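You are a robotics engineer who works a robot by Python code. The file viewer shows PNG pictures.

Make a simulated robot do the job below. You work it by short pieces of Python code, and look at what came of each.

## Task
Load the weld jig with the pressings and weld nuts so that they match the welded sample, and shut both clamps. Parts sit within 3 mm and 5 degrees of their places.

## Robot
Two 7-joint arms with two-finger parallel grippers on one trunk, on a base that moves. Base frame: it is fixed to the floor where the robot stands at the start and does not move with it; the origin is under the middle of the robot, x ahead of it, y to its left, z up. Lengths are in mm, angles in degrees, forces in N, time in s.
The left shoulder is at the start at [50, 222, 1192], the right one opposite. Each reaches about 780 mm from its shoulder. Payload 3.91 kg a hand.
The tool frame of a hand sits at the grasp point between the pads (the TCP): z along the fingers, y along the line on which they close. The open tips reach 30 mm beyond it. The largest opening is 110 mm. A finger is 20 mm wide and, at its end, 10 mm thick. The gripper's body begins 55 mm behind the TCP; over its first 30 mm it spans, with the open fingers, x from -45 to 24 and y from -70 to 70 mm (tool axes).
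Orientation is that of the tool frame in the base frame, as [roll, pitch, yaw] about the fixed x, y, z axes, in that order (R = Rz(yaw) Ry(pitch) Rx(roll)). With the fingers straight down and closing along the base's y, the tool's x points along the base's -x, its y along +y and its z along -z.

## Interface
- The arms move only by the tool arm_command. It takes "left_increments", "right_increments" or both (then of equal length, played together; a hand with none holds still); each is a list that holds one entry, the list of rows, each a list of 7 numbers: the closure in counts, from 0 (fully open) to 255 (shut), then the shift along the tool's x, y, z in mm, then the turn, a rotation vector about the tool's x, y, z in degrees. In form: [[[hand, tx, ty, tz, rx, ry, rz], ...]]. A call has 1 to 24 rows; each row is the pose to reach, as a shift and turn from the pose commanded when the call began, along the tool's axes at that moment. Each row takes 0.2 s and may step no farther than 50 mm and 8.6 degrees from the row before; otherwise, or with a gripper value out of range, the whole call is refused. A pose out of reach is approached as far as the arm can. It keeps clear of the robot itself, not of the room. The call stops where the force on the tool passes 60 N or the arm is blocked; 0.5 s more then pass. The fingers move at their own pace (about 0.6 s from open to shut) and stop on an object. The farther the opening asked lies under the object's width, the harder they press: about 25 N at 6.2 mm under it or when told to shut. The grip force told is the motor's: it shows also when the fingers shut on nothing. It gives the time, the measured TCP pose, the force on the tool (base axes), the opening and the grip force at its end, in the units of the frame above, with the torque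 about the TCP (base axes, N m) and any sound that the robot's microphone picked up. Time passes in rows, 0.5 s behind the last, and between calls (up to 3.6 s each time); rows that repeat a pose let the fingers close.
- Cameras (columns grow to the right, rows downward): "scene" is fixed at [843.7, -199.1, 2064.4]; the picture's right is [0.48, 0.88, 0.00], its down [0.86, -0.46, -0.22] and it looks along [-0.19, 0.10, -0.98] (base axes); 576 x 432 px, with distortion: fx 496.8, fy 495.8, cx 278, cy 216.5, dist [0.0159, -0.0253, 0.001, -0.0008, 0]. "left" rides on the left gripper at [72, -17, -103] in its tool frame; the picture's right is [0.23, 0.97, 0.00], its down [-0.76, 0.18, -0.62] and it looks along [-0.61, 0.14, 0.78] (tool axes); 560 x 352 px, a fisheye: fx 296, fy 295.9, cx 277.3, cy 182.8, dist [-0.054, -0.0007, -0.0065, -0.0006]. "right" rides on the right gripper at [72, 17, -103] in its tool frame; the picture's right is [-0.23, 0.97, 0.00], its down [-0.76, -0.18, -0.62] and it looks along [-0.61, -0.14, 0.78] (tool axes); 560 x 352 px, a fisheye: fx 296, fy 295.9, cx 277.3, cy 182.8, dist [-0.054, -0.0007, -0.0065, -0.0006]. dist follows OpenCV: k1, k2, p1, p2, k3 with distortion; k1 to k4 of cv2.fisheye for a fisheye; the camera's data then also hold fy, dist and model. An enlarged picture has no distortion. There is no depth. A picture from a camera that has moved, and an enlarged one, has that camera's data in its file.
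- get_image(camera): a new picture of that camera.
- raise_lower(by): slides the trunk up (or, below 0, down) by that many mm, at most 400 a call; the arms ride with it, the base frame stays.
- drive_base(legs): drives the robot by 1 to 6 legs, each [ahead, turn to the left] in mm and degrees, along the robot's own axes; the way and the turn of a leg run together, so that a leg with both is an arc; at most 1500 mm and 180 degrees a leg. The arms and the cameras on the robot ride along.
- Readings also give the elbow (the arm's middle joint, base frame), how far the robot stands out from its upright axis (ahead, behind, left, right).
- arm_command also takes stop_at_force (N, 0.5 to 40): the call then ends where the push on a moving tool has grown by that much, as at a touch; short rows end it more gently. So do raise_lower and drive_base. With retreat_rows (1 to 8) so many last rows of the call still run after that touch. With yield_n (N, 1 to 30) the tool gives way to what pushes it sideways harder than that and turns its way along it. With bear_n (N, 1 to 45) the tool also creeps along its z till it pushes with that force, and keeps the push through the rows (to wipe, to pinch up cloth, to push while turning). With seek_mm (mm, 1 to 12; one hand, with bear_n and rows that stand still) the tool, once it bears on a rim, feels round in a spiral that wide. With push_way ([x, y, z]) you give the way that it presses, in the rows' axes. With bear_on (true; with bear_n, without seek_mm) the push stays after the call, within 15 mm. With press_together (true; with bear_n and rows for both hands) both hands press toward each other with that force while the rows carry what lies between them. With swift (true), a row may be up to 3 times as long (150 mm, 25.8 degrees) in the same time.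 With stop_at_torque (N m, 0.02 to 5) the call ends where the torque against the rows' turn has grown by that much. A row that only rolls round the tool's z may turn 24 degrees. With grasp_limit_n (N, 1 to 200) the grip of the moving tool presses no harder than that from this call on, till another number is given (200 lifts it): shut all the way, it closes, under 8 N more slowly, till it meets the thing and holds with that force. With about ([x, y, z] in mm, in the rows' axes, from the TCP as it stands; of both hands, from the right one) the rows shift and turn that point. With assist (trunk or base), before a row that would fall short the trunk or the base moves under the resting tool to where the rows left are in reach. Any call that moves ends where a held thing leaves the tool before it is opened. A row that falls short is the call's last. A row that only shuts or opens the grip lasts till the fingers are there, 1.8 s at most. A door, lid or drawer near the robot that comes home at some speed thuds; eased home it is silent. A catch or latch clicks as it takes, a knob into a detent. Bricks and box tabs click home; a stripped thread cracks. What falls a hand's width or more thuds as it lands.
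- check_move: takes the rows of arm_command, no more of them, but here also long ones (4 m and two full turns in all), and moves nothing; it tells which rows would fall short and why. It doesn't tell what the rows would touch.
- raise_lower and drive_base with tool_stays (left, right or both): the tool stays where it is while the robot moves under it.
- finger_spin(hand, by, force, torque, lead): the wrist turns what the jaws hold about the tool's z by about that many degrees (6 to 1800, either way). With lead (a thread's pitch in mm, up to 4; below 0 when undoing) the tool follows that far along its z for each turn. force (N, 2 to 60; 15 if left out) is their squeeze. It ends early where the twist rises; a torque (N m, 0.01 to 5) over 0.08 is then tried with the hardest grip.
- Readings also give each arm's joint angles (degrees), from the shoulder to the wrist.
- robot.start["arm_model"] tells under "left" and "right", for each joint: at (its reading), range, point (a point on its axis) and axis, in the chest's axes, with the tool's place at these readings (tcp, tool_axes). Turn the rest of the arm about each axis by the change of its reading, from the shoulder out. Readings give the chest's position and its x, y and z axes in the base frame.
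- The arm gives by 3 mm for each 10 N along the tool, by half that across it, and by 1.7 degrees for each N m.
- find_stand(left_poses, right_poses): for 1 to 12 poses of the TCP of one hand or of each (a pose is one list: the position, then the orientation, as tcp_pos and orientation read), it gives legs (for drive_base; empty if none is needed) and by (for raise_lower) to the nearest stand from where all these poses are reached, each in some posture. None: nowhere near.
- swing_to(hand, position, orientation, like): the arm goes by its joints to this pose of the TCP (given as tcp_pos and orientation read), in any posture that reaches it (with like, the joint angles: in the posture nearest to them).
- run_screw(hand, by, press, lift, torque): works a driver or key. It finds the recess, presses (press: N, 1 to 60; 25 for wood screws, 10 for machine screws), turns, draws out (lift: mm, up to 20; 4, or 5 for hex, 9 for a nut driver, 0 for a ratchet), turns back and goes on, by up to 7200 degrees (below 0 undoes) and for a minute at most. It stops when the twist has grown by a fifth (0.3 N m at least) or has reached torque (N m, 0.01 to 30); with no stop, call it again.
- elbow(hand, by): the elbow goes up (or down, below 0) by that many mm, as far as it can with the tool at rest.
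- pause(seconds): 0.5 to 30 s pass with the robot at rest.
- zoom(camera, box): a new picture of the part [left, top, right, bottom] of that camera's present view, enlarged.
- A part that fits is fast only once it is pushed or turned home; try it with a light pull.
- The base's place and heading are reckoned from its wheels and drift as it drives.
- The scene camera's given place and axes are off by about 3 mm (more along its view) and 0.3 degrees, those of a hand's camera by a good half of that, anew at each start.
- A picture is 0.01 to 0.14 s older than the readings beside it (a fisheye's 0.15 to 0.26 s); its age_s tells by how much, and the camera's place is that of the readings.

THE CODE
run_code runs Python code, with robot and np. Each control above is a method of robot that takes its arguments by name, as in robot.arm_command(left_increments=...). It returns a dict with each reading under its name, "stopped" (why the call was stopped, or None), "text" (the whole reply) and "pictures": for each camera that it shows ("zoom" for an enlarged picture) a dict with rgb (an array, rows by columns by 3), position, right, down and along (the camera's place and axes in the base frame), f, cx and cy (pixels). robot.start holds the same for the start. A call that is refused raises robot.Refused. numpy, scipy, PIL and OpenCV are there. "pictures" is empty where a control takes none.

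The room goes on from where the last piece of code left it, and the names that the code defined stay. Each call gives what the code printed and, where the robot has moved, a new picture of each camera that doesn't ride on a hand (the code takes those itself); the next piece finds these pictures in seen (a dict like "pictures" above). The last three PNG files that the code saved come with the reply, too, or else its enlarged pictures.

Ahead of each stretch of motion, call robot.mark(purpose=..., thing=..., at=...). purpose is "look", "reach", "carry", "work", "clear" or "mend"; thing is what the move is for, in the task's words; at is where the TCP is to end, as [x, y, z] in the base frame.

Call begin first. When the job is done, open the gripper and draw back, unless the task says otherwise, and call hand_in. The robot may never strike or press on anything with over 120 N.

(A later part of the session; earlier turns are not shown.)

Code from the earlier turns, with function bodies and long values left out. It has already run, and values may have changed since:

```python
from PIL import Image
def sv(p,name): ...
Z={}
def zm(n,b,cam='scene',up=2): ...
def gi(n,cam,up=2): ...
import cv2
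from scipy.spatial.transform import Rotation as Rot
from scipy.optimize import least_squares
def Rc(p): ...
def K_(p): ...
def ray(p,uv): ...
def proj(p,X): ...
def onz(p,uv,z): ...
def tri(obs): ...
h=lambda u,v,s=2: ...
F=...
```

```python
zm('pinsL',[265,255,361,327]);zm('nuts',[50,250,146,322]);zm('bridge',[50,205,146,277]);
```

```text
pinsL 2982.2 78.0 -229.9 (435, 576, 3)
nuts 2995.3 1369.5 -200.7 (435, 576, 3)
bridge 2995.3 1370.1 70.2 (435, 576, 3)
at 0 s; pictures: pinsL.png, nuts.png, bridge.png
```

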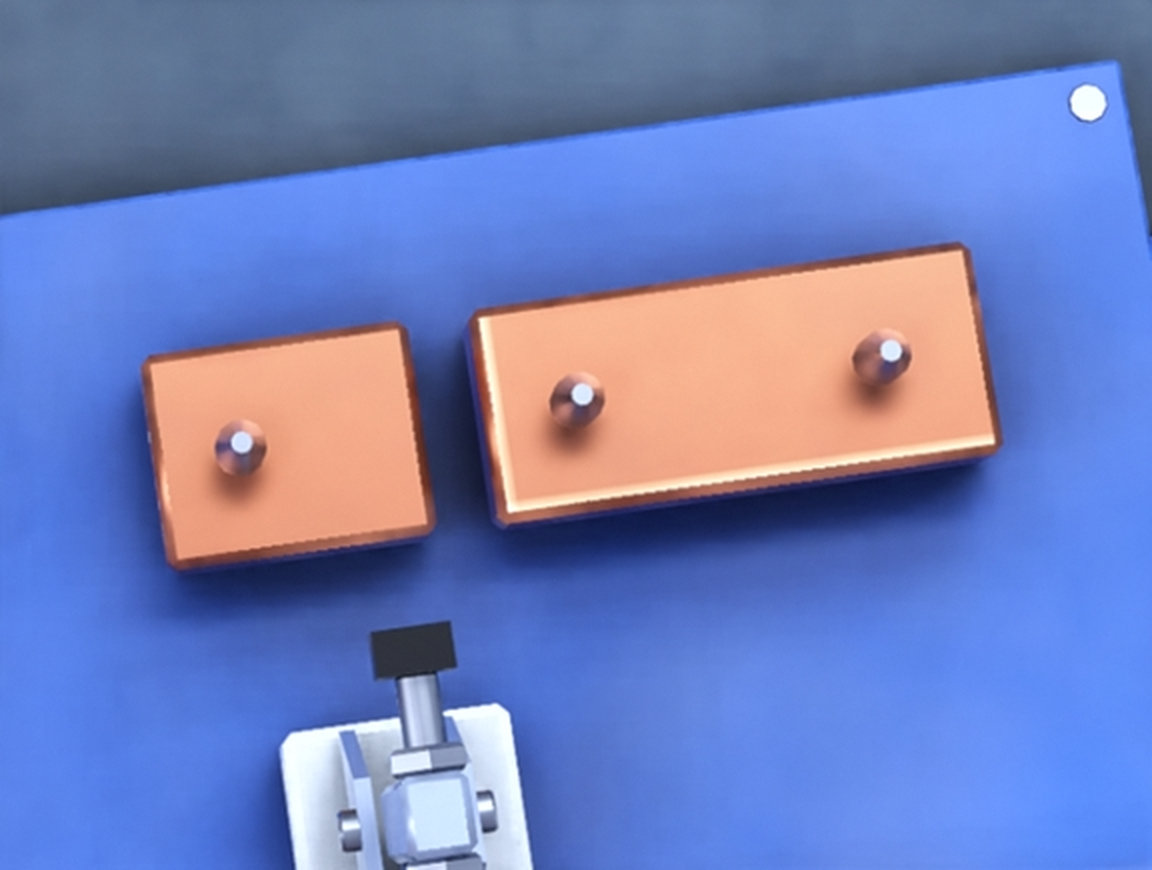

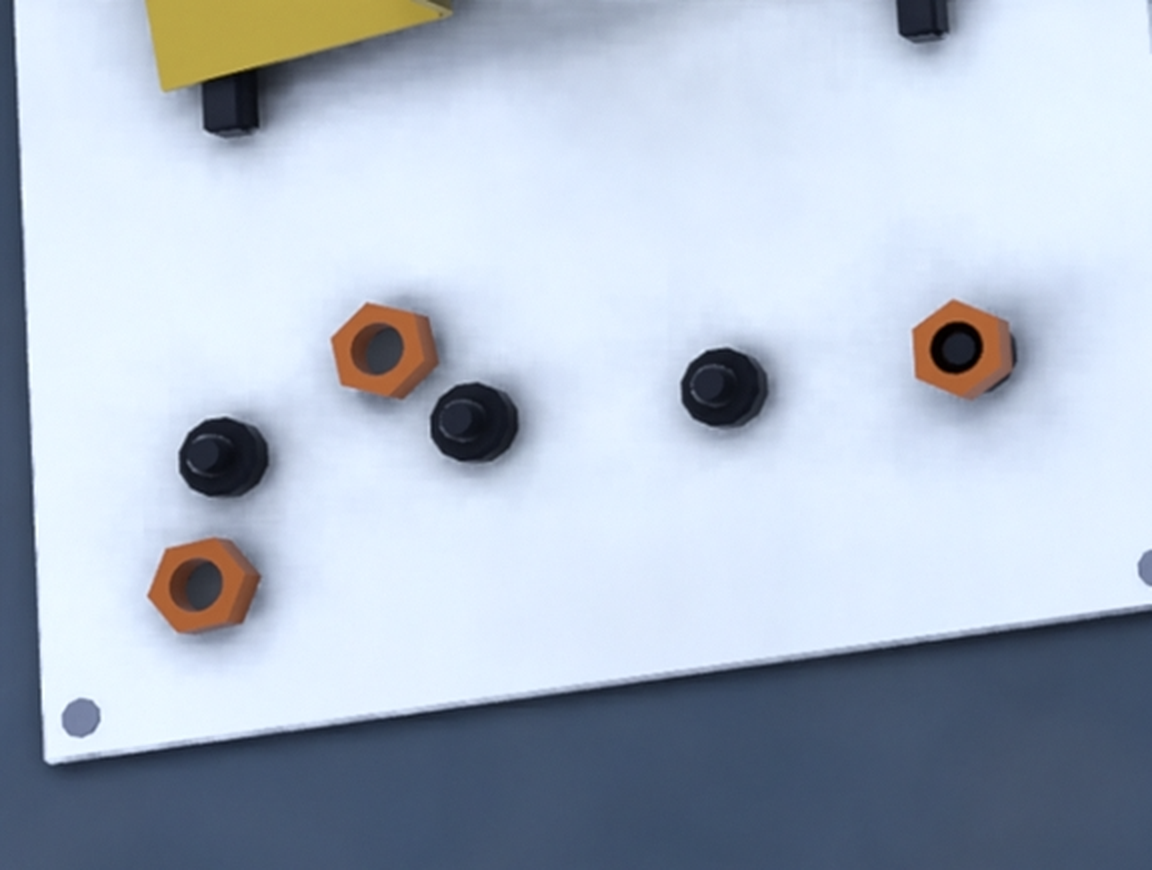

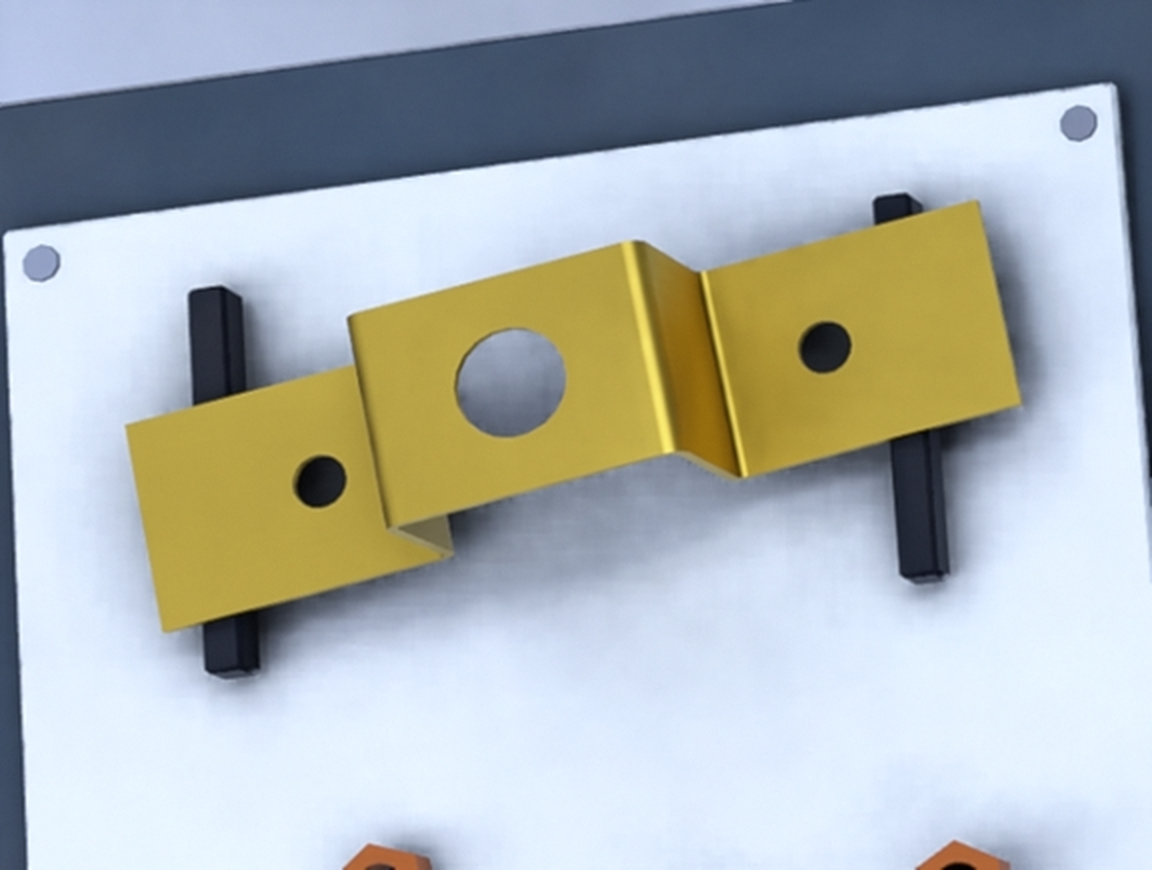

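```python
a=onz(Z['chan'],h(62,411),850);b=onz(Z['chan'],h(1073,274),850);print(a,b,np.degrees(np.arctan2(*(b-a)[:2])))
pins_px=[('pinsR',248,426),('pinsR',447,398),('pinsR',864,340),('pinsL',241,441),('pinsL',582,394),('pinsL',890,350)]
P=np.array([onz(Z[n],h(u,v),910) for n,u,v in pins_px]);print(P)
d=P[-1]-P[0];TH=-np.arctan2(d[0],d[1]);print(np.degrees(TH))
RT=Rot.from_euler('z',TH).as_matrix()
T=lambda X:np.array(X)@RT
B=lambda X:np.array(X,float)@RT.T
print(T(P),np.diff(T(P)[:,1]))
def show(n,pts,z):
    print(n,z);
    for q in pts: print('  ',q,T(onz(Z[n],h(*q),z)))
show('chan',[(167,486),(307,467),(460,446),(702,413),(886,388),(973,376),(88,436),(95,559),(1056,307),(1075,428)],863)
show('chan',[(80,424),(92,556),(1058,292),(1081,418)],877)
show('chan',[(0,320),(1151,167)],848)
show('trayL',[(293,282),(498,253),(684,226),(229,222),(257,360),(750,147),(781,285),(339,489),(591,453),(711,437),(275,427),(303,571),(803,350),(835,492)],863)
show('trayL',[(607,668)],860)
show('bridge',[(320,481),(825,347),(125,425),(164,631),(977,200),(1021,404)],863)
show('nuts',[(377,349),(195,584)],860);show('nuts',[(956,347),(205,455),(457,419),(709,383)],870);show('nuts',[(224,457),(474,422),(724,388)],855)
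show('clampR',[(598,191),(556,436),(600,812)],900);show('clampL',[(472,232),(611,212),(572,451),(628,815)],900)
show('pinsR',[(108,350),(130,560),(615,277),(641,492),(682,270),(705,480),(945,230),(972,440)],885)
show('pinsL',[(142,358),(172,570),(405,322),(436,533),(470,312),(500,525),(967,242),(1001,450)],885)
```

```text
[ 466.01 -322.48  850.  ] [621.83  94.71 850.  ] 20.480195519181432
[[ 702.63 -354.91  910.  ]
 [ 715.98 -319.21  910.  ]
 [ 744.16 -244.23  910.  ]
 [ 780.18 -146.25  910.  ]
 [ 803.53  -84.34  910.  ]
 [ 824.43  -28.09  910.  ]]
-20.439995598030315
[[782.34 -87.19 910.  ]
 [782.38 -49.08 910.  ]
 [782.6   31.03 910.  ]
 [782.13 135.42 910.  ]
 [782.39 201.59 910.  ]
 [782.34 261.59 910.  ]] [ 38.11  80.1  104.39  66.17  60.01]
chan 863
   (167, 486) [591.64 -95.26 863.  ]
   (307, 467) [591.72 -35.11 863.  ]
   (460, 446) [591.72  30.85 863.  ]
   (702, 413) [591.8 135.6 863. ]
   (886, 388) [591.9  215.61 863.  ]
   (973, 376) [591.87 253.56 863.  ]
   (88, 436) [ 565.13 -126.71  863.  ]
   (95, 559) [ 618.87 -128.64  863.  ]
   (1056, 307) [566.52 294.04 863.  ]
   (1075, 428) [620.64 293.31 863.  ]
chan 877
   (80, 424) [ 562.9  -126.86  877.  ]
   (92, 556) [ 620.24 -127.01  877.  ]
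   (1058, 292) [563.5  293.81 877.  ]
   (1081, 418) [619.49 294.39 877.  ]
chan 848
   (0, 320) [ 504.2  -163.11  848.  ]
   (1151, 167) [505.37 348.65 848.  ]
trayL 863
   (293, 282) [587.2  388.45 863.  ]
   (498, 253) [586.91 454.42 863.  ]
   (684, 226) [586.42 514.52 863.  ]
   (229, 222) [565.05 371.9  863.  ]
   (257, 360) [610.56 372.65 863.  ]
   (750, 147) [563.78 540.61 863.  ]
   (781, 285) [609.63 540.96 863.  ]
   (339, 489) [654.88 390.6  863.  ]
   (591, 453) [654.55 470.8  863.  ]
   (711, 437) [654.76 509.04 863.  ]
   (275, 427) [632.59 374.37 863.  ]
   (303, 571) [678.91 374.75 863.  ]
   (803, 350) [631.3  543.43 863.  ]
   (835, 492) [677.39 543.8  863.  ]
trayL 860
   (607, 668) [721.62 463.18 860.  ]
bridge 863
   (320, 481) [ 595.85 -350.8   863.  ]
   (825, 347) [ 582.46 -247.39  863.  ]
   (125, 425) [ 578.77 -389.47  863.  ]
   (164, 631) [ 622.17 -383.57  863.  ]
   (977, 200) [ 556.16 -214.37  863.  ]
   (1021, 404) [ 599.81 -208.72  863.  ]
nuts 860
   (377, 349) [ 680.12 -344.72  860.  ]
   (195, 584) [ 721.73 -383.04  860.  ]
nuts 870
   (956, 347) [ 697.24 -226.98  870.  ]
   (205, 455) [ 697.84 -375.81  870.  ]
   (457, 419) [ 697.68 -326.    870.  ]
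   (709, 383) [ 697.53 -276.06  870.  ]
nuts 855
   (224, 457) [ 696.73 -378.13  855.  ]
   (474, 422) [ 696.72 -328.11  855.  ]
   (724, 388) [ 696.91 -277.97  855.  ]
clampR 900
   (598, 191) [857.5  20.9 900. ]
   (556, 436) [903.71   6.73 900.  ]
   (600, 812) [975.97   6.65 900.  ]
clampL 900
   (472, 232) [857.3  144.47 900.  ]
   (611, 212) [857.3  173.65 900.  ]
   (572, 451) [903.74 158.42 900.  ]
   (628, 815) [976.12 158.94 900.  ]
pinsR 885
   (108, 350) [ 762.29 -117.01  885.  ]
   (130, 560) [ 802.94 -116.63  885.  ]
   (615, 277) [762.04 -17.41 885.  ]
   (641, 492) [803.85 -17.11 885.  ]
   (682, 270) [762.52  -4.26 885.  ]
   (705, 480) [803.31  -4.53 885.  ]
   (945, 230) [761.98  47.7  885.  ]
   (972, 440) [802.94  47.8  885.  ]
pinsL 885
   (142, 358) [761.72 119.04 885.  ]
   (172, 570) [803.26 119.13 885.  ]
   (405, 322) [761.95 171.28 885.  ]
   (436, 533) [803.38 171.2  885.  ]
   (470, 312) [761.79 184.25 885.  ]
   (500, 525) [803.59 183.81 885.  ]
   (967, 242) [761.85 283.49 885.  ]
   (1001, 450) [802.9  283.23 885.  ]
at 0 s; pictures: none, as the robot has not moved
```

```python
zm('robot',[100,0,330,172]);
zm('rbridge',[100,80,230,200],'right'); zm('lplates',[230,150,380,245],'left')
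for n in ('rbridge','lplates'): print({k:v for k,v in Z[n].items() if k!='rgb'})
THd=np.degrees(TH)
def pose(u,v,z,yaw): return [*map(float,B([u,v,z])),180,0,float(180+THd+yaw)]
r=robot.find_stand(left_poses=[pose(654,545,900,180),pose(782,-123,930,0),pose(587,543,900,0),pose(782,289,930,0)],right_poses=[pose(722,-383,880,0),pose(782,201,920,0),pose(589,-299,900,90)])
print(r['text'])
r=robot.find_stand(left_poses=[pose(654,545,900,180),pose(782,-123,930,0),pose(587,543,900,0),pose(782,289,930,0),pose(940,159,910,0)],right_poses=[pose(722,-383,880,0),pose(782,201,920,0),pose(589,-299,900,90),pose(940,7,910,0)])
print(r['text'])
```

```text
robot 1246.4 445.4 545.3 (435, 576, 3)
rbridge 955.7 714.4 454.4 (560, 560, 3)
lplates 1046.4 171.6 223.4 (560, 560, 3)
{'position': array([ 265.9, -201.8, 1333.3]), 'right': array([0.23, 0.97, 0.  ]), 'down': array([ 0.76, -0.18,  0.62]), 'along': array([ 0.61, -0.14, -0.78]), 'f': 955.7, 'cx': 714.4, 'cy': 454.4, 'age_s': 0.227}
{'position': array([ 320.1,   73. , 1307. ]), 'right': array([-0.23,  0.97, -0.  ]), 'down': array([0.76, 0.18, 0.62]), 'along': array([ 0.61,  0.14, -0.78]), 'f': 1046.4, 'cx': 171.6, 'cy': 223.4, 'age_s': 0.23}
legs: None
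by: None
legs: None
by: None
at 0 s; pictures: scene, robot.png, rbridge.png, lplates.png
```

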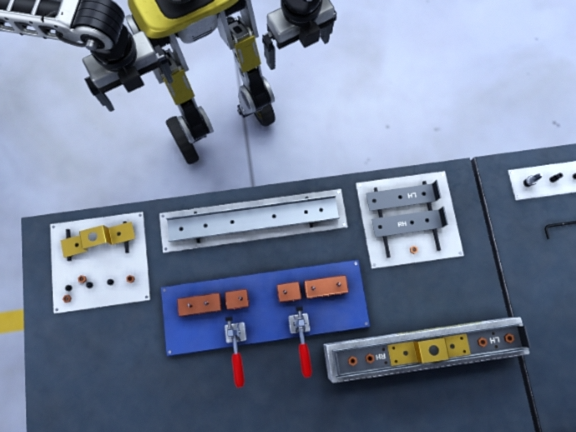

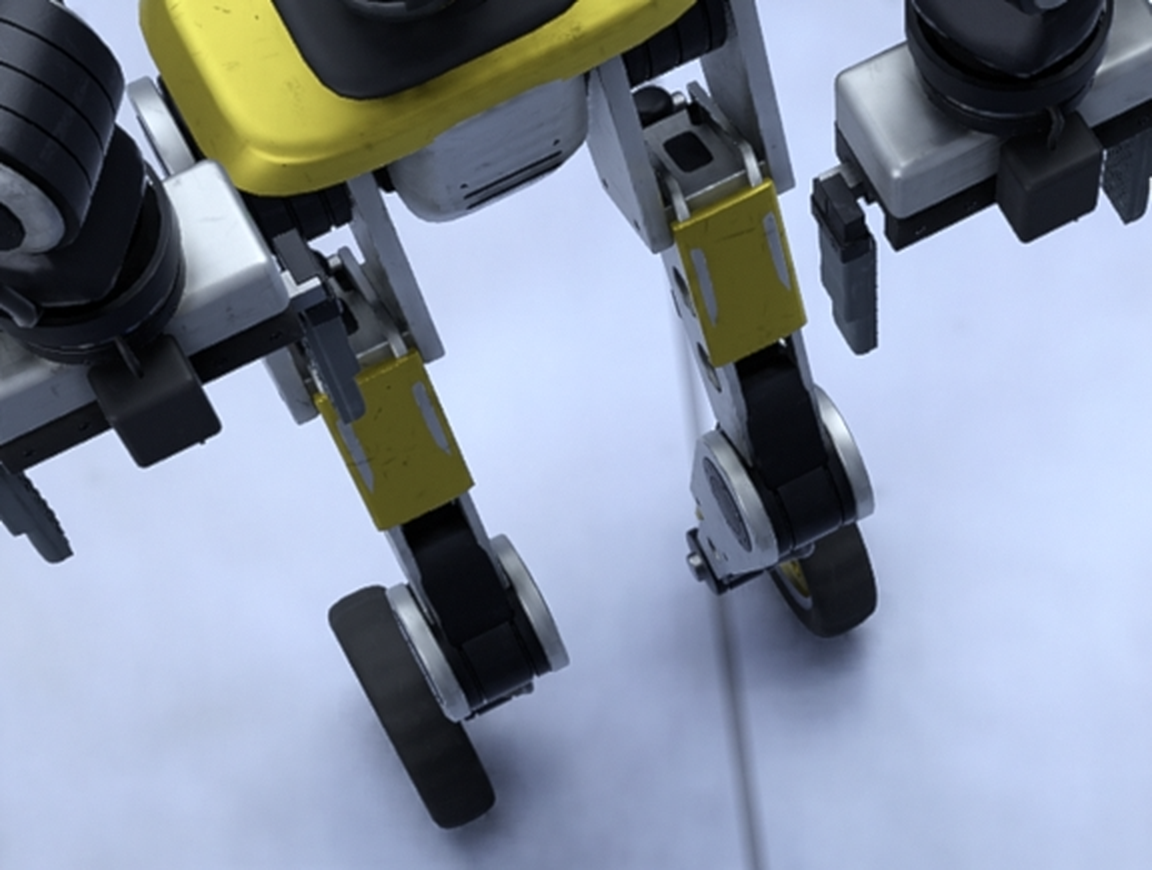

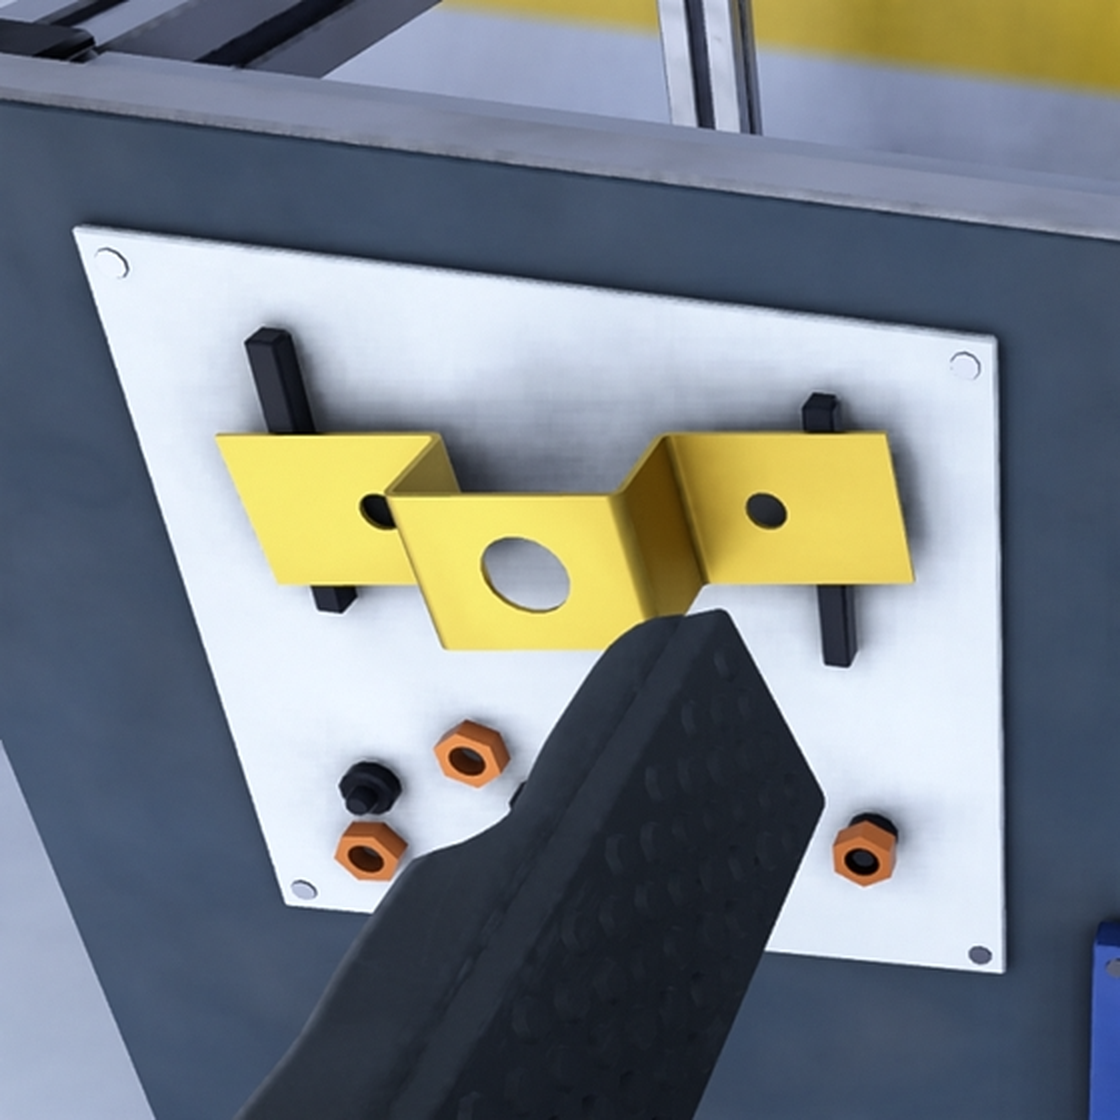

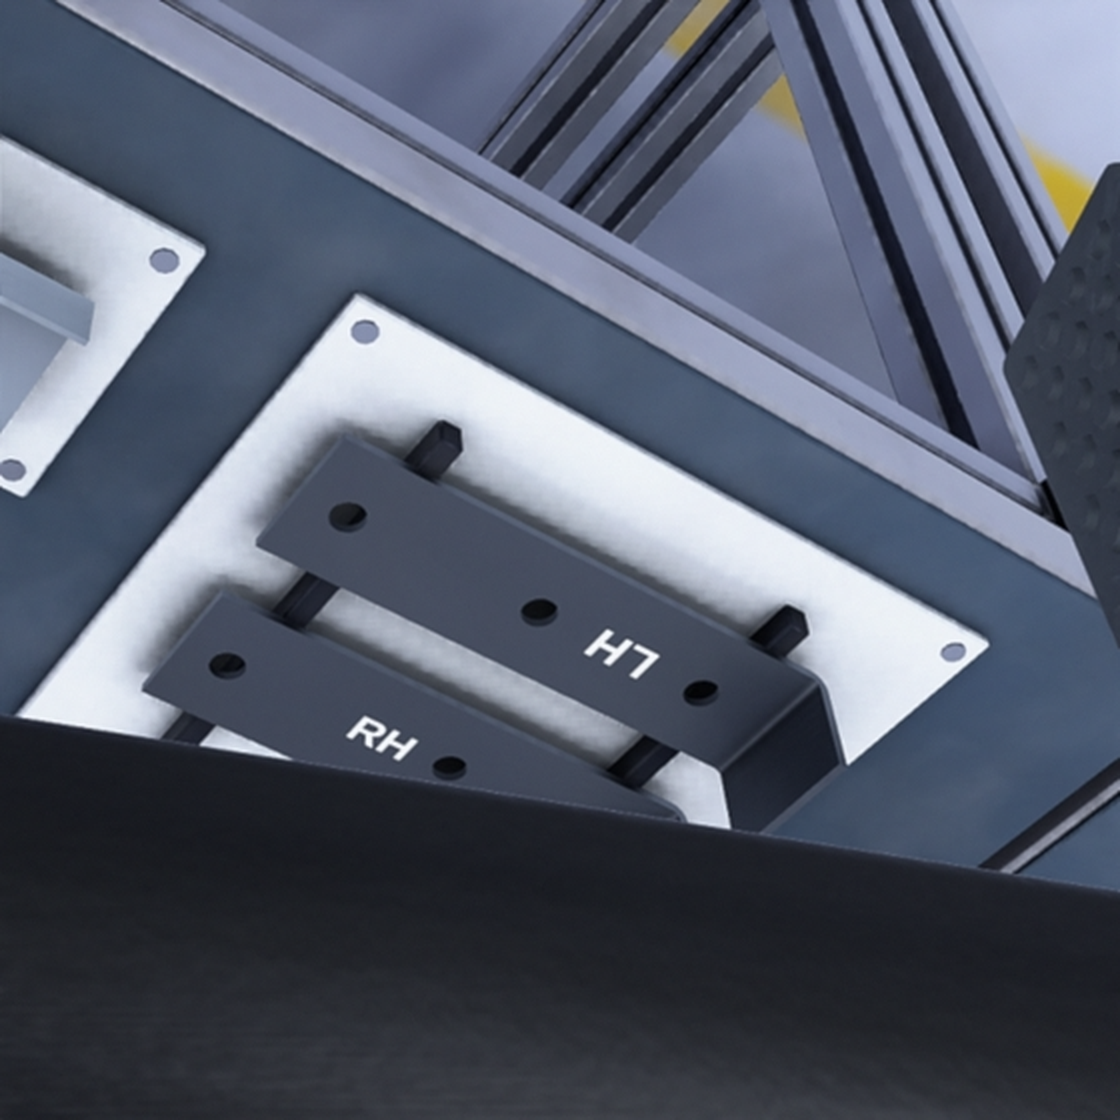

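```python
def legs_end(legs,start):
    x,y,hd=start; hd=np.radians(hd)
    for a,t in legs:
        t=np.radians(t)
        c=a if abs(t)<1e-6 else a*np.sin(t/2)/(t/2)
        x+=c*np.cos(hd+t/2);y+=c*np.sin(hd+t/2);hd+=t
    return T([x,y,0])[:2],np.degrees(hd)-THd
st=robot.start['robot x, y, heading']
for L,R in [([pose(940,159,910,0)],[pose(940,7,910,0)]),([pose(940,159,910,0)],None),([pose(654,545,900,180),pose(782,-123,930,0)],None),(None,[pose(722,-383,880,0),pose(782,201,920,0)]),([pose(782,-123,930,0)],[pose(782,201,920,0)]),([pose(900,159,910,0)],None),([pose(860,159,910,0)],None),([pose(980,159,910,0)],None)]:
    kw={}
    if L: kw['left_poses']=L
    if R: kw['right_poses']=R
    r=robot.find_stand(**kw); print(r['legs'],r['by'],legs_end(r['legs'],st) if r['legs'] else None)
for q,zs in [((450,826),[100]),((835,636),[100]),((440,220),[750,800,850,900]),((575,150),[750,800,850,900]),((290,193),[950,1000,1100,1200]),((470,718),[200,250]),((385,527),[450,500,600])]:
    print(q,[onz(Z['robot'],h(*q),z) for z in zs])
```

```text
None None None
[[0.0, -14.0], [309.2, 0.0], [0.0, -46.0]] 0.0 (array([305.25,  32.68]), np.float64(-39.460004401969684))
[[0.0, -26.6], [335.4, 0.0], [0.0, -3.4]] 0.0 (array([331.59, -37.94]), np.float64(-9.460004401969691))
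[[300.0, 0.0]] 0.0 (array([278.99, 102.72]), np.float64(20.539995598030316))
None None None
[[0.0, -36.9], [375.0, 0.0], [0.0, 6.9]] 0.0 (array([ 357.88, -108.16]), np.float64(-9.460004401969684))
[[0.0, -26.6], [335.4, 0.0], [0.0, -3.4]] 0.0 (array([331.59, -37.94]), np.float64(-9.460004401969691))
[[0.0, -14.0], [309.2, 0.0], [0.0, -46.0]] -100.0 (array([305.25,  32.68]), np.float64(-39.460004401969684))
(450, 826) [array([  86.24, -203.92,  100.  ])]
(835, 636) [array([ 89.9 , 155.32, 100.  ])]
(440, 220) [array([ -0.55, -42.59, 750.  ]), array([ 31.57, -48.54, 800.  ]), array([ 63.68, -54.49, 850.  ]), array([ 95.8 , -60.45, 900.  ])]
(575, 150) [array([ -3.84,  47.73, 750.  ]), array([ 28.4 ,  38.34, 800.  ]), array([ 60.64,  28.95, 850.  ]), array([ 92.88,  19.56, 900.  ])]
(290, 193) [array([  78.89, -125.51,  950.  ]), array([ 113.21, -128.81, 1000.  ]), array([ 181.84, -135.41, 1100.  ]), array([ 250.47, -142.02, 1200.  ])]
(470, 718) [array([  51.67, -149.97,  200.  ]), array([  72.91, -151.29,  250.  ])]
(385, 527) [array([   2.65, -145.98,  450.  ]), array([  28.69, -147.62,  500.  ]), array([  80.79, -150.91,  600.  ])]
at 0 s; pictures: scene
```

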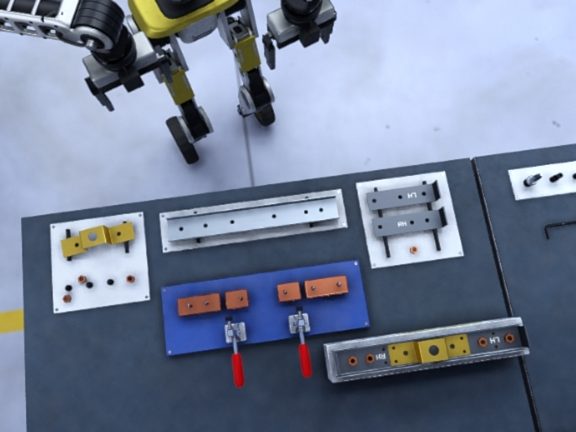

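```python
def Rz(a): return Rot.from_euler('z',a,degrees=True).as_matrix()
def Ry(a): return Rot.from_euler('y',a,degrees=True).as_matrix()
def Rx(a): return Rot.from_euler('x',a,degrees=True).as_matrix()
D0=np.diag([-1.,1,-1])
def Rtool(psi,tilt=0):  # bench frame; tilt>0: fingers point away from the robot
    return Ry(-tilt)@Rz(psi)@D0
last=robot.start
def cur(hand,r=None):
    r=r or last
    return np.array(r[hand+'_tcp_pos'],float),Rot.from_euler('xyz',r[hand+'_orientation'],degrees=True).as_matrix()
def hypo(hand,wps,stand):
    su,sv_,sh,dz=stand; p0,R0=cur(hand); rows=[]
    for w in wps:
        p=Rz(-sh)@(np.array(w[:3],float)-[su,sv_,dz]); R=Rz(-sh)@Rtool(*w[3:])
        rows.append([0,*map(float,R0.T@(p-p0)),*map(float,Rot.from_matrix(R0.T@R).as_rotvec(degrees=True))])
    return robot.check_move(**{hand+'_increments':[rows]})
WR=[(592,83,1000,90),(592,83,887,90),(720,83,1070,90),(720,83,1070,0),(760,83,1070,-90),(782,83,910,-90),(782,83,1020,-90),(589,-299,1000,7),(589,-299,910,7),(782,83,1020,0),(782,83,940,0),(722,-383,1000,0),(722,-383,880,0),(782,201,1020,60),(782,201,920,60),(930,7,1050,0,30),(945,7,905,0,30),(857,7,990,0,45)]
WL=[(654,450,1100,90),(654,545,1000,179),(654,545,900,179),(700,200,1050,90),(782,-123,1000,0),(782,-123,925,0),(700,200,1050,90),(587,543,900,179),(782,289,925,179),(722,463,880,179),(782,261,920,120),(850,159,1080,60,10),(930,159,1050,0,30),(945,159,905,0,30),(857,159,990,0,45)]
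for stand in [(350,50,0,0),(350,50,0,-60)]:
    print(stand)
    r=hypo('right',WR,stand);print(r['text'])
    r=hypo('left',WL,stand);print(r['text'])
print(r.keys())
```

```text
(350, 50, 0, 0)
right hand would fall short: row 1, 2, 3, 4, 5, 6, 7, 8, 10, 11, 12, 14, 15, 16, 17, 18 (row 1: joint 1, 2 at its end (1 is at the shoulder); short by 157.0 mm and 40.0 degrees; another posture of the arm reaches the last pose; with assist the robot looks for a place from which the rows are in reach)
every row is in reach
(350, 50, 0, -60)
right hand would fall short: row 1, 2, 3, 4, 5, 6, 7, 8, 10, 11, 12, 14, 15, 16, 17, 18 (row 1: joint 2 at its end (1 is at the shoulder); short by 141.0 mm and 40.0 degrees; another posture of the arm reaches the last pose; with assist the robot looks for a place from which the rows are in reach)
left hand would fall short: row 2 (row 2: joint 1, 6 at its end (1 is at the shoulder); short by 109.0 mm and 70.0 degrees; another posture of the arm reaches the last pose; with assist the robot looks for a place from which the rows are in reach)
dict_keys(['stopped', 'text', 'left hand would fall short', 'pictures'])
at 0 s; pictures: scene
```

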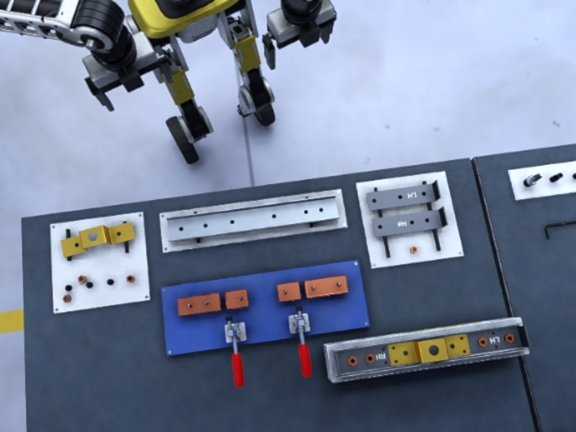

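```python
AM=robot.start['arm_model']
def fk(hand,q,full=False):
    m=AM[hand];R=np.eye(3);t=np.zeros(3);pts=[]
    for i in range(7):
        a=np.array(m['axis'][i]);a=a/np.linalg.norm(a);p=np.array(m['point'][i])
        pts.append(R@p+t)
        Ri=Rot.from_rotvec(a*np.radians(q[i]-m['at'][i])).as_matrix()
        t=t+R@(p-Ri@p);R=R@Ri
    out=(R@np.array(m['tcp'])+t,R@np.array(m['tool_axes']).T)
    return (*out,np.array(pts)) if full else out
def ik(hand,p,R,q0,w=0.02):
    rg=np.array(AM[hand]['range']);q0=np.clip(q0,rg[:,0]+3,rg[:,1]-3)
    def f(q):
        a,b=fk(hand,q);return np.r_[a-p,300*Rot.from_matrix(R.T@b).as_rotvec(),w*(q-q0)]
    s=least_squares(f,q0,bounds=(rg[:,0]+2,rg[:,1]-2));return s.x,np.linalg.norm(s.fun[:6])
stand=(350,50,0,0)
def chest(w,stand): return Rz(-stand[2])@(np.array(w[:3],float)-[stand[0],stand[1],1192+stand[3]]),Rz(-stand[2])@Rtool(*w[3:])
rng=np.random.default_rng(0);rg=np.array(AM['right']['range'])
for k in range(12):
    q,e=ik('right',*chest((589,-299,1050,7),stand),rng.uniform(rg[:,0],rg[:,1])*0.7)
    if e<1: print(q.round(0),fk('right',q,True)[2][3].round(0))
q=np.array(AM['left']['at'])
for w in WL:
    q,e=ik('left',*chest(w,stand),q);print(w,q.round(0),round(e,1),fk('left',q,True)[2][3].round(0))
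```

```text
[ 152.  -18.  132.  141. -130.  -44.  -90.] [ 197. -145.  248.]
[ 148.  -21.  129.  141. -125.  -48.  -94.] [ 211. -130.  234.]
[ -38.   76.   57.  141.   97. -110.   35.] [  24. -515.  -51.]
[  45.  110.  -39.  141.  -76.   84. -150.] [  -1. -507.   73.]
[  65.  104.  -55.  141.  -78.   92. -148.] [   3. -515.   34.]
[ 42. 111. -37. 141. 105. -82.  30.] [  -2. -505.   81.]
[ 26. 122. -28. 141. 110. -70.  26.] [  -1. -480.  141.]
[ 37. 114. -34. 141. 106. -79.  29.] [  -3. -499.   97.]
[160. -10. 138. 141.  36.  36. 104.] [ 164. -185.  273.]
(654, 450, 1100, 90) [ 124.   92. -103.  121.  -80.  109.  -60.] 0.0 [ 60. 520.   1.]
(654, 545, 1000, 179) [ 117.  101. -113.  109.  -94.   95.    7.] 0.0 [ 17. 518. -25.]
(654, 545, 900, 179) [ 109.   98. -126.  105.  -97.   74.    8.] 0.0 [ 28. 519. -20.]
(700, 200, 1050, 90) [ 114.   45. -106.  124.  -76.   82.  -15.] 0.0 [256. 421.  84.]
(782, -123, 1000, 0) [  90.  -21.  -90.   51.  -90.   89. -108.] 2.8 [321.  97.  -1.]
(782, -123, 925, 0) [  79.  -21.  -90.   49. -101.   86. -109.] 5.3 [315.  97. -53.]
(700, 200, 1050, 90) [ 91.  46. -81. 124. -84.  97. -12.] 0.0 [269. 424.   9.]
(587, 543, 900, 179) [  79.  109. -103.  116.  -97.   68.    7.] 0.0 [-29. 510.  10.]
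(782, 289, 925, 179) [ 85.  53. -98. 105. -96.  79.  51.] 0.0 [242. 449. -20.]
(722, 463, 880, 179) [  80.   79. -102.  104.  -97.   69.   25.] 0.0 [122. 511. -17.]
(782, 261, 920, 120) [  86.   49. -100.  104.  -96.   78.   -4.] 0.0 [260. 434. -18.]
(850, 159, 1080, 60, 10) [101.  30. -91.  91. -89.  89. -59.] 0.0 [313. 352.  52.]
(930, 159, 1050, 0, 30) [ 101.   28. -101.   88. -107.   70. -115.] 0.0 [318. 343.  48.]
(945, 159, 905, 0, 30) [  86.   23. -108.   78. -119.   56. -111.] 0.0 [330. 321. -26.]
(857, 159, 990, 0, 45) [  91.   36. -105.  115. -142.   73.  -88.] 0.0 [303. 381.   1.]
at 0 s; pictures: none, as the robot has not moved
```

```python
from scipy import ndimage as ndi
from scipy.optimize import minimize
def toT(p):
    q=dict(p)
    for k in ('position','right','down','along'): q[k]=T(p[k])
    return q
def rect(p,c,half,res):
    n=int(round(half/res));g=np.arange(-n,n+1)*res
    U,V=np.meshgrid(g+c[0],g+c[1],indexing='ij')
    uv=proj(p,np.c_[U.ravel(),V.ravel(),np.full(U.size,c[2])]).astype(np.float32).reshape(*U.shape,2)
    return cv2.remap(np.asarray(p['rgb']).astype(np.uint8),uv[...,0],uv[...,1],cv2.INTER_CUBIC,borderMode=cv2.BORDER_REPLICATE)
def fitcirc(p,c,r,search=6,res=0.15,pol=0):
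    im=rect(p,c,r+search+2,res);n=im.shape[0]//2
    g=cv2.GaussianBlur(np.sqrt(im.astype(np.float32).mean(2)),(0,0),1.5)
    gy,gx=np.gradient(g);a=np.linspace(0,2*np.pi,72,endpoint=False);ca,sa=np.cos(a),np.sin(a)
    def sc(cy,cx,rr):
        y=np.asarray(cy)[...,None]+rr*sa;x=np.asarray(cx)[...,None]+rr*ca
        d=ndi.map_coordinates(gy,[y,x],order=1)*sa+ndi.map_coordinates(gx,[y,x],order=1)*ca
        d=np.abs(d) if pol==0 else np.maximum(d*pol,0)
        return np.sqrt(d+1e-4).mean(-1)
    s=int(search/res);Y,X=np.mgrid[n-s:n+s+1:2,n-s:n+s+1:2].astype(float)
    S=sc(Y,X,r/res);i=np.unravel_index(S.argmax(),S.shape)
    x0=np.array([Y[i],X[i],r/res])
    o=minimize(lambda v:-sc(*v),x0,method='Nelder-Mead',options=dict(initial_simplex=np.vstack([x0,x0+np.eye(3)*1.2])))
    cy,cx,rr=o.x
    vis=im.copy();cv2.circle(vis,(int(cx*16),int(cy*16)),int(rr*16),(0,255,0),1,cv2.LINE_AA,4)
    return np.array([c[0]+(cy-n)*res,c[1]+(cx-n)*res,c[2]]),rr*res,-o.fun,vis
def montage(ims,name,sz=160,cols=7):
    rows=(len(ims)+cols-1)//cols;M=np.zeros((rows*sz,min(cols,len(ims))*sz,3),np.uint8)
    for i,(t,im) in enumerate(ims):
        im=cv2.resize(im,(sz,sz),interpolation=cv2.INTER_AREA);cv2.putText(im,t,(2,13),0,0.45,(255,0,255),1,cv2.LINE_AA)
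        M[i//cols*sz:(i//cols+1)*sz,i%cols*sz:(i%cols+1)*sz]=im
    Image.fromarray(M).save(name+'.png')
FE={}
def addf(n,pic,uv,z,r,pol=0,s=2): FE[n]=dict(X=T(onz(Z[pic],h(*uv,s),z)),r=r,pol=pol)
for i,q in enumerate([(62,411),(79,601),(1073,274),(1105,460)]): addf(f'sc{i}','chan',q,852,4)
for i,q in enumerate([(178,161),(294,790),(833,73),(972,694)]): addf(f'sl{i}','trayL',q,852,4)
for i,q in enumerate([(120,97),(132,397),(431,55),(456,351)]): addf(f'sr{i}','trayR',q,852,4,s=1)
for i,q in enumerate([(23,128),(38,286),(513,60),(541,214)]): addf(f'sj{i}','jig',q,862,3.7,s=1)
for i,q in enumerate([(167,486),(307,467),(460,446),(702,413),(886,388),(973,376)]): addf(f'ch{i}','chan',q,864,5.5,1)
for i,q in enumerate([(293,282),(498,253),(684,226)]): addf(f'lh{i}','trayL',q,864,5.5,1)
for i,q in enumerate([(339,489),(591,453),(711,437)]): addf(f'rh{i}','trayL',q,864,5.5,1)
for i,q in enumerate([(320,481),(825,347)]): addf(f'br{i}','bridge',q,864,5.5,1)
addf('bt','bridge',(510,382),908,11,0)
for i,(n,u,v) in enumerate(pins_px): addf(f'p{i}',n,(u,v),912,2,-1)
SZ={'scene':(576,432),'left':(560,352),'right':(560,352)}
def zoomat(cam,full,X,w=None):
    u,v=proj(full,X)[0];W,H=SZ[cam]
    a,b=((48,36) if cam=='scene' else (40,40)) if w is None else (w,w*0.75 if cam=='scene' else w)
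    if not(4<u<W-4 and 4<v<H-4): return None
    u=np.clip(u,a,W-a);v=np.clip(v,b,H-b)
    z=dict(robot.zoom(camera=cam,box=[int(u-a),int(v-b),int(u+a),int(v+b)])['pictures']['zoom'])
    for k in ('position','right','down','along'): z[k]=full[k]
    return z
OBS=[];VIEWS=[]
corr=lambda cam,p,st:p
def observe(cam,names,st,search=6,out=None,vis=None):
    raw=toT(robot.get_image(camera=cam)['pictures'][cam]);full=corr(cam,raw,st)
    VIEWS.append(dict(cam=cam,raw=raw,st=st));vi=len(VIEWS)-1;ims=[] if vis is None else vis;res={}
    for n in names:
        f=FE[n];z=zoomat(cam,full,f['X'])
        if z is None: print(n,'out of view');continue
        X,r,s,v=fitcirc(z,f['X'],f['r'],search,pol=f['pol'])
        c=(X-z['position'])@Rc(z);OBS.append(dict(v=vi,n=n,d=c/np.linalg.norm(c)));res[n]=X
        ims.append((f'{vi}:{n}',v));print(vi,n,X,(X-f['X'])[:2],round(r,2),round(s,2))
    if vis is None and ims: montage(ims,out or 'obs_'+cam)
    return res
observe('scene',list(FE),0,3);
observe('left',['sc0','sc2','sc3','sl0','sl2','sr3','sj0','ch0','ch1','ch2','ch4','ch5','lh0','lh1','lh2','rh0','rh1','br1'],0,9);
observe('right',['sc0','sc1','sr0','sr1','sr2','sr3','sj0','sl0','ch0','ch1','ch2','ch3','br1','bt','lh0','lh1'],0,10);
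```

```text
0 sc0 [ 550.11 -139.01  852.  ] [0.32 0.02] 3.87 0.78
0 sc1 [ 634.18 -139.14  852.  ] [0.33 0.11] 3.86 0.78
0 sc2 [550.57 305.59 852.  ] [0.46 0.01] 3.89 0.53
0 sc3 [634.57 305.43 852.  ] [ 0.35 -0.07] 3.76 0.53
0 sl0 [540.55 361.68 852.  ] [ 0.47 -0.02] 3.94 0.48
0 sl1 [744.59 361.92 852.  ] [-0.09  0.01] 3.98 0.69
0 sl2 [540.69 576.04 852.  ] [ 0.26 -0.18] 4.02 0.49
0 sl3 [744.84 576.32 852.  ] [ 0.28 -0.2 ] 3.95 0.7
0 sr0 [ 539.83 -409.62  852.  ] [-0.11 -0.23] 3.86 0.8
0 sr1 [ 744.07 -410.17  852.  ] [-0.37 -0.15] 3.81 0.9
0 sr2 [ 539.99 -195.08  852.  ] [-0.14  0.49] 3.84 0.82
0 sr3 [ 744.37 -195.43  852.  ] [ 0.13 -0.33] 3.81 0.86
0 sj0 [ 735.21 -149.46  862.  ] [0.27 0.69] 3.44 0.69
0 sj1 [ 879.65 -149.6   862.  ] [ 0.25 -0.16] 3.52 0.85
0 sj2 [735.46 315.96 862.  ] [-0.39  0.53] 3.55 0.96
0 sj3 [879.87 315.96 862.  ] [-0.18 -0.39] 3.47 0.74
0 ch0 [592.2  -94.78 864.  ] [0.34 0.31] 5.24 1.17
0 ch1 [592.2  -34.68 864.  ] [0.25 0.31] 5.22 1.22
0 ch2 [592.31  31.35 864.  ] [0.37 0.44] 5.21 1.26
0 ch3 [592.28 135.49 864.  ] [ 0.26 -0.09] 5.2 1.24
0 ch4 [592.44 215.72 864.  ] [0.32 0.2 ] 5.2 1.28
0 ch5 [592.47 253.74 864.  ] [0.37 0.31] 5.19 1.29
0 lh0 [587.55 388.19 864.  ] [ 0.12 -0.03] 5.3 1.05
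0 lh1 [587.29 454.4  864.  ] [0.16 0.27] 5.27 1.09
0 lh2 [586.91 514.5  864.  ] [0.26 0.32] 5.26 1.08
0 rh0 [655.34 390.51 864.  ] [0.29 0.15] 5.28 1.03
0 rh1 [654.97 470.69 864.  ] [0.25 0.19] 5.23 1.08
0 rh2 [654.93 508.86 864.  ] [0.   0.15] 5.28 1.06
0 br0 [ 596.18 -350.3   864.  ] [0.12 0.12] 5.16 1.04
0 br1 [ 582.75 -247.    864.  ] [0.06 0.09] 5.22 1.02
0 bt [ 591.2  -295.64  908.  ] [-0.04  0.07] 10.93 0.52
0 p0 [782.36 -86.78 912.  ] [-0.11  0.07] 2.03 0.84
0 p1 [782.42 -48.76 912.  ] [-0.09  0.04] 2.03 0.77
0 p2 [782.43  31.36 912.  ] [-0.3  0.2] 2.02 0.81
0 p3 [782.47 135.36 912.  ] [ 0.2  -0.01] 2.03 0.89
0 p4 [782.55 201.4  912.  ] [ 0.03 -0.03] 2.05 0.92
0 p5 [782.58 261.52 912.  ] [0.11 0.19] 2.03 0.89
1 sc0 [ 546.89 -140.04  852.  ] [-2.91 -1.02] 3.93 0.48
1 sc2 [551.29 308.63 852.  ] [1.18 3.04] 3.88 0.81
1 sc3 [635.59 308.93 852.  ] [1.37 3.43] 3.86 0.81
1 sl0 [541.12 364.65 852.  ] [1.03 2.95] 3.87 0.84
1 sl2 [540.51 578.54 852.  ] [0.08 2.32] 3.89 0.74
1 sr3 [ 747.4  -192.26  852.  ] [3.15 2.85] 3.91 0.71
1 sj0 [ 738.9  -146.62  862.  ] [3.97 3.54] 3.55 0.61
1 ch0 [594.32 -91.95 864.  ] [2.46 3.14] 5.28 0.98
1 ch1 [594.1  -31.83 864.  ] [2.16 3.15] 5.33 1.02
1 ch2 [593.97  34.26 864.  ] [2.03 3.34] 5.38 0.94
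1 ch4 [593.49 218.48 864.  ] [1.36 2.96] 5.41 0.89
1 ch5 [593.51 256.75 864.  ] [1.42 3.31] 5.41 0.86
1 lh0 [589.24 391.24 864.  ] [1.81 3.03] 5.38 0.61
1 lh1 [588.58 457.5  864.  ] [1.44 3.37] 5.36 0.7
1 lh2 [588.08 517.83 864.  ] [1.43 3.65] 5.35 0.7
1 rh0 [657.1  393.84 864.  ] [2.04 3.48] 5.4 0.67
1 rh1 [656.63 474.21 864.  ] [1.9  3.71] 5.38 0.66
1 br1 [ 585.35 -244.13  864.  ] [2.66 2.96] 5.15 0.7
2 sc0 [ 544.99 -135.27  852.  ] [-4.81  3.75] 3.96 0.67
2 sc1 [ 628.92 -135.2   852.  ] [-4.94  4.05] 3.91 0.67
2 sr0 [ 534.55 -405.59  852.  ] [-5.38  3.79] 3.99 0.55
2 sr1 [ 738.11 -405.24  852.  ] [-6.33  4.78] 3.95 0.71
2 sr2 [ 534.99 -191.37  852.  ] [-5.14  4.2 ] 4.04 0.62
2 sr3 [ 738.57 -191.27  852.  ] [-5.67  3.83] 3.83 0.9
2 sj0 [ 729.36 -145.61  862.  ] [-5.57  4.55] 3.72 0.35
2 sl0 [535.62 365.56 852.  ] [-4.46  3.85] 3.86 0.77
2 ch0 [586.99 -91.26 864.  ] [-4.87  3.84] 5.39 0.99
2 ch1 [587.  -31.3 864. ] [-4.95  3.69] 5.37 0.95
2 ch2 [587.22  34.93 864.  ] [-4.72  4.01] 5.4 0.91
2 ch3 [587.33 138.94 864.  ] [-4.7   3.36] 5.39 0.96
2 br1 [ 577.55 -243.19  864.  ] [-5.15  3.9 ] 5.37 1.12
2 bt [ 591.83 -305.93  908.  ] [  0.59 -10.22] 10.99 0.33
2 lh0 [583.31 392.84 864.  ] [-4.12  4.63] 4.94 0.53
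2 lh1 [583.37 458.77 864.  ] [-3.77  4.64] 5.29 0.8
at 0 s; pictures: obs_scene.png, obs_left.png, obs_right.png
```

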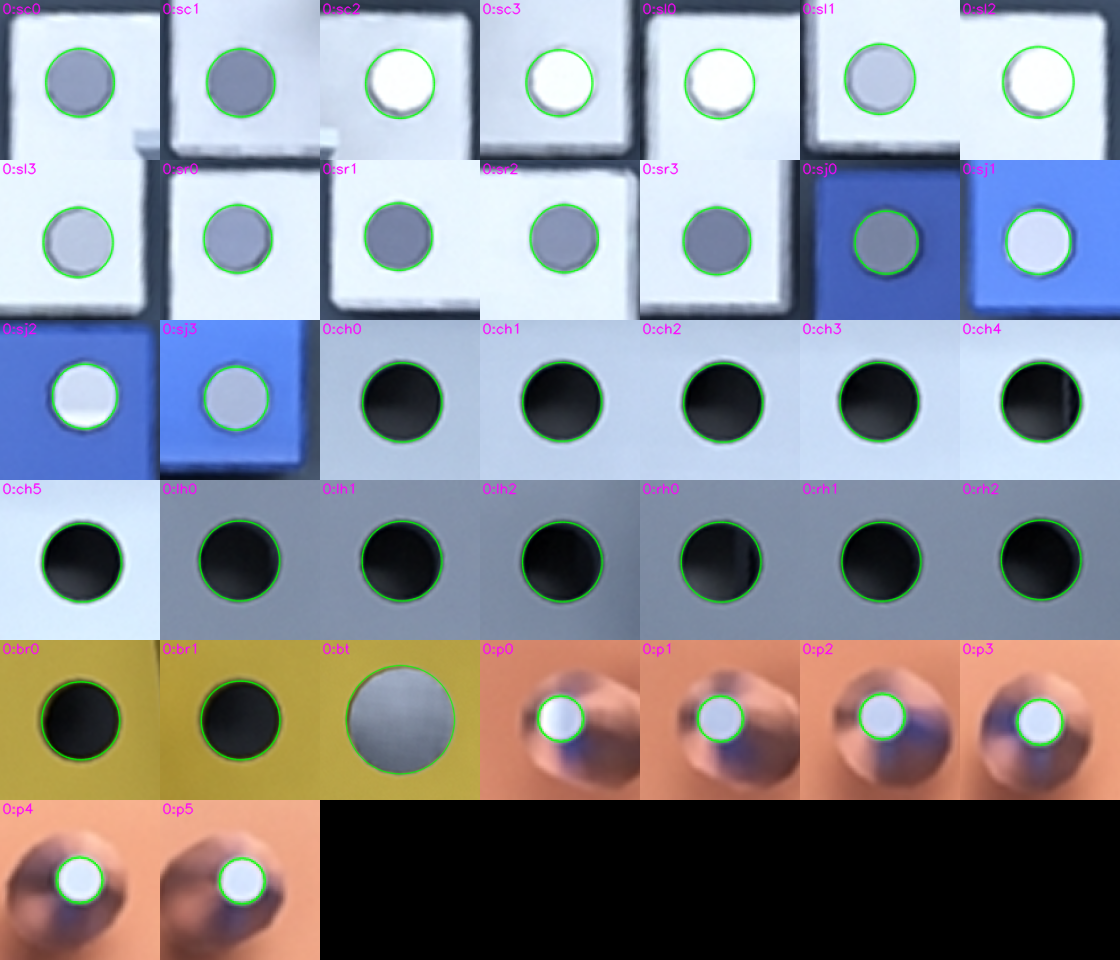

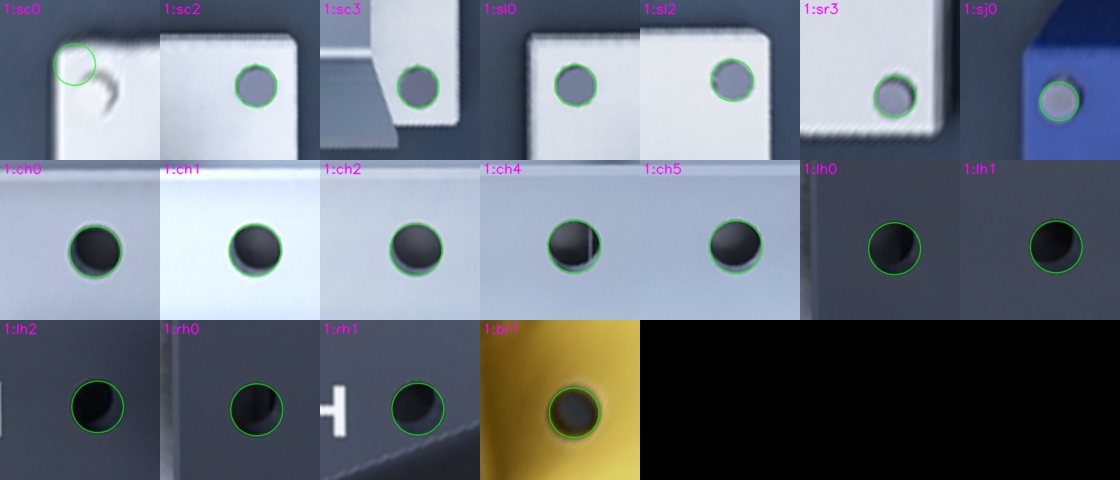

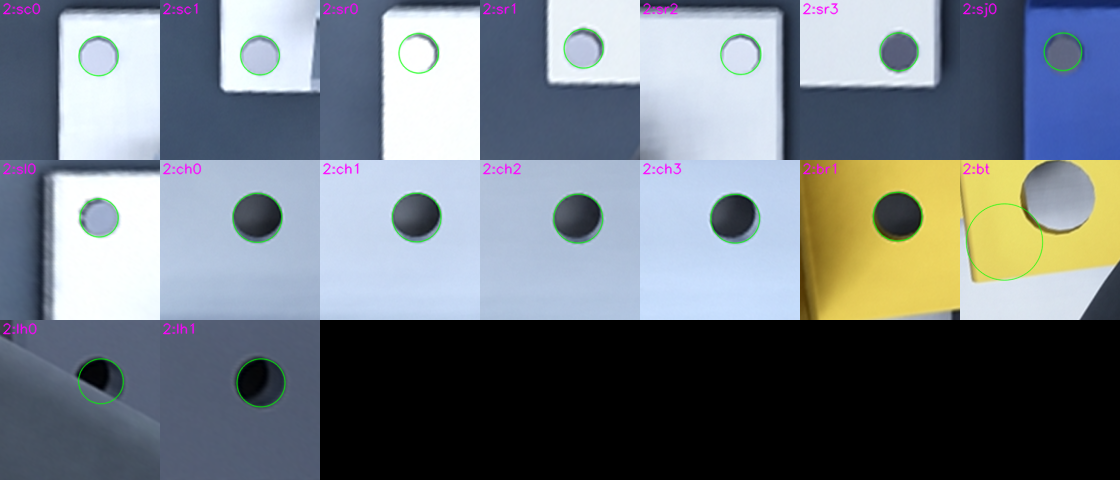

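```python
def drop(*keys):
    OBS[:]=[o for o in OBS if f"{o['v']}:{o['n']}" not in keys]
drop('1:sc0','2:bt','2:lh0')
legs=[[236,-20.5],[121,0]];print(legs_end(legs,st))
robot.mark(purpose='reach',thing='pressings and weld jig',at=[*map(float,B([746,131,1205]))])
last=robot.drive_base(legs=legs);print(last['text'])
x,y,hd=last['robot x, y, heading'];print(T([x,y,0]),hd-THd)
gi('left1','left');gi('right1','right');
```

```text
(array([350.03,  39.48]), np.float64(0.03999559803031616))
time: 2.9
left_tcp_pos: [744.2, -132.4, 1204.3]
left_orientation: [180.0, 0.0, 160.0]
left_force: [0.0, 0.5, 1.1]
left_torque: [-0.04, 0.0, -0.01]
left_gripper_width: 110.2
left_grasp_force: 0.1
left_joint angles: [128.2, 28.6, -99.9, 96.6, -56.0, 95.2, -113.2]
left_elbow: [711.5, 152.8, 1357.6]
right_tcp_pos: [585.4, -404.8, 1229.0]
right_orientation: [179.9, 0.0, 159.8]
right_force: [0.1, 0.9, 0.1]
right_torque: [0.05, 0.03, -0.01]
right_gripper_width: 110.0
right_grasp_force: 0.2
right_joint angles: [-21.8, 133.3, 51.9, 110.3, 134.7, -93.6, 49.6]
right_elbow: [331.9, -534.8, 1389.9]
trunk travel left (down, up): [-434.0, 48.0]
robot x, y, heading: [343.8, -82.4, -20.2]
stands out: [439.0, 293.0, 410.0, 501.0]
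chest position: [344.7, -82.6, 1192.8]
chest axes: [[0.9393, -0.3432, -0.0007], [0.3432, 0.9393, 0.0], [0.0006, -0.0003, 1.0]]
[350.93  42.85   0.  ] 0.23999559803031545
at 3 s; pictures: scene, left1.png, right1.png
```

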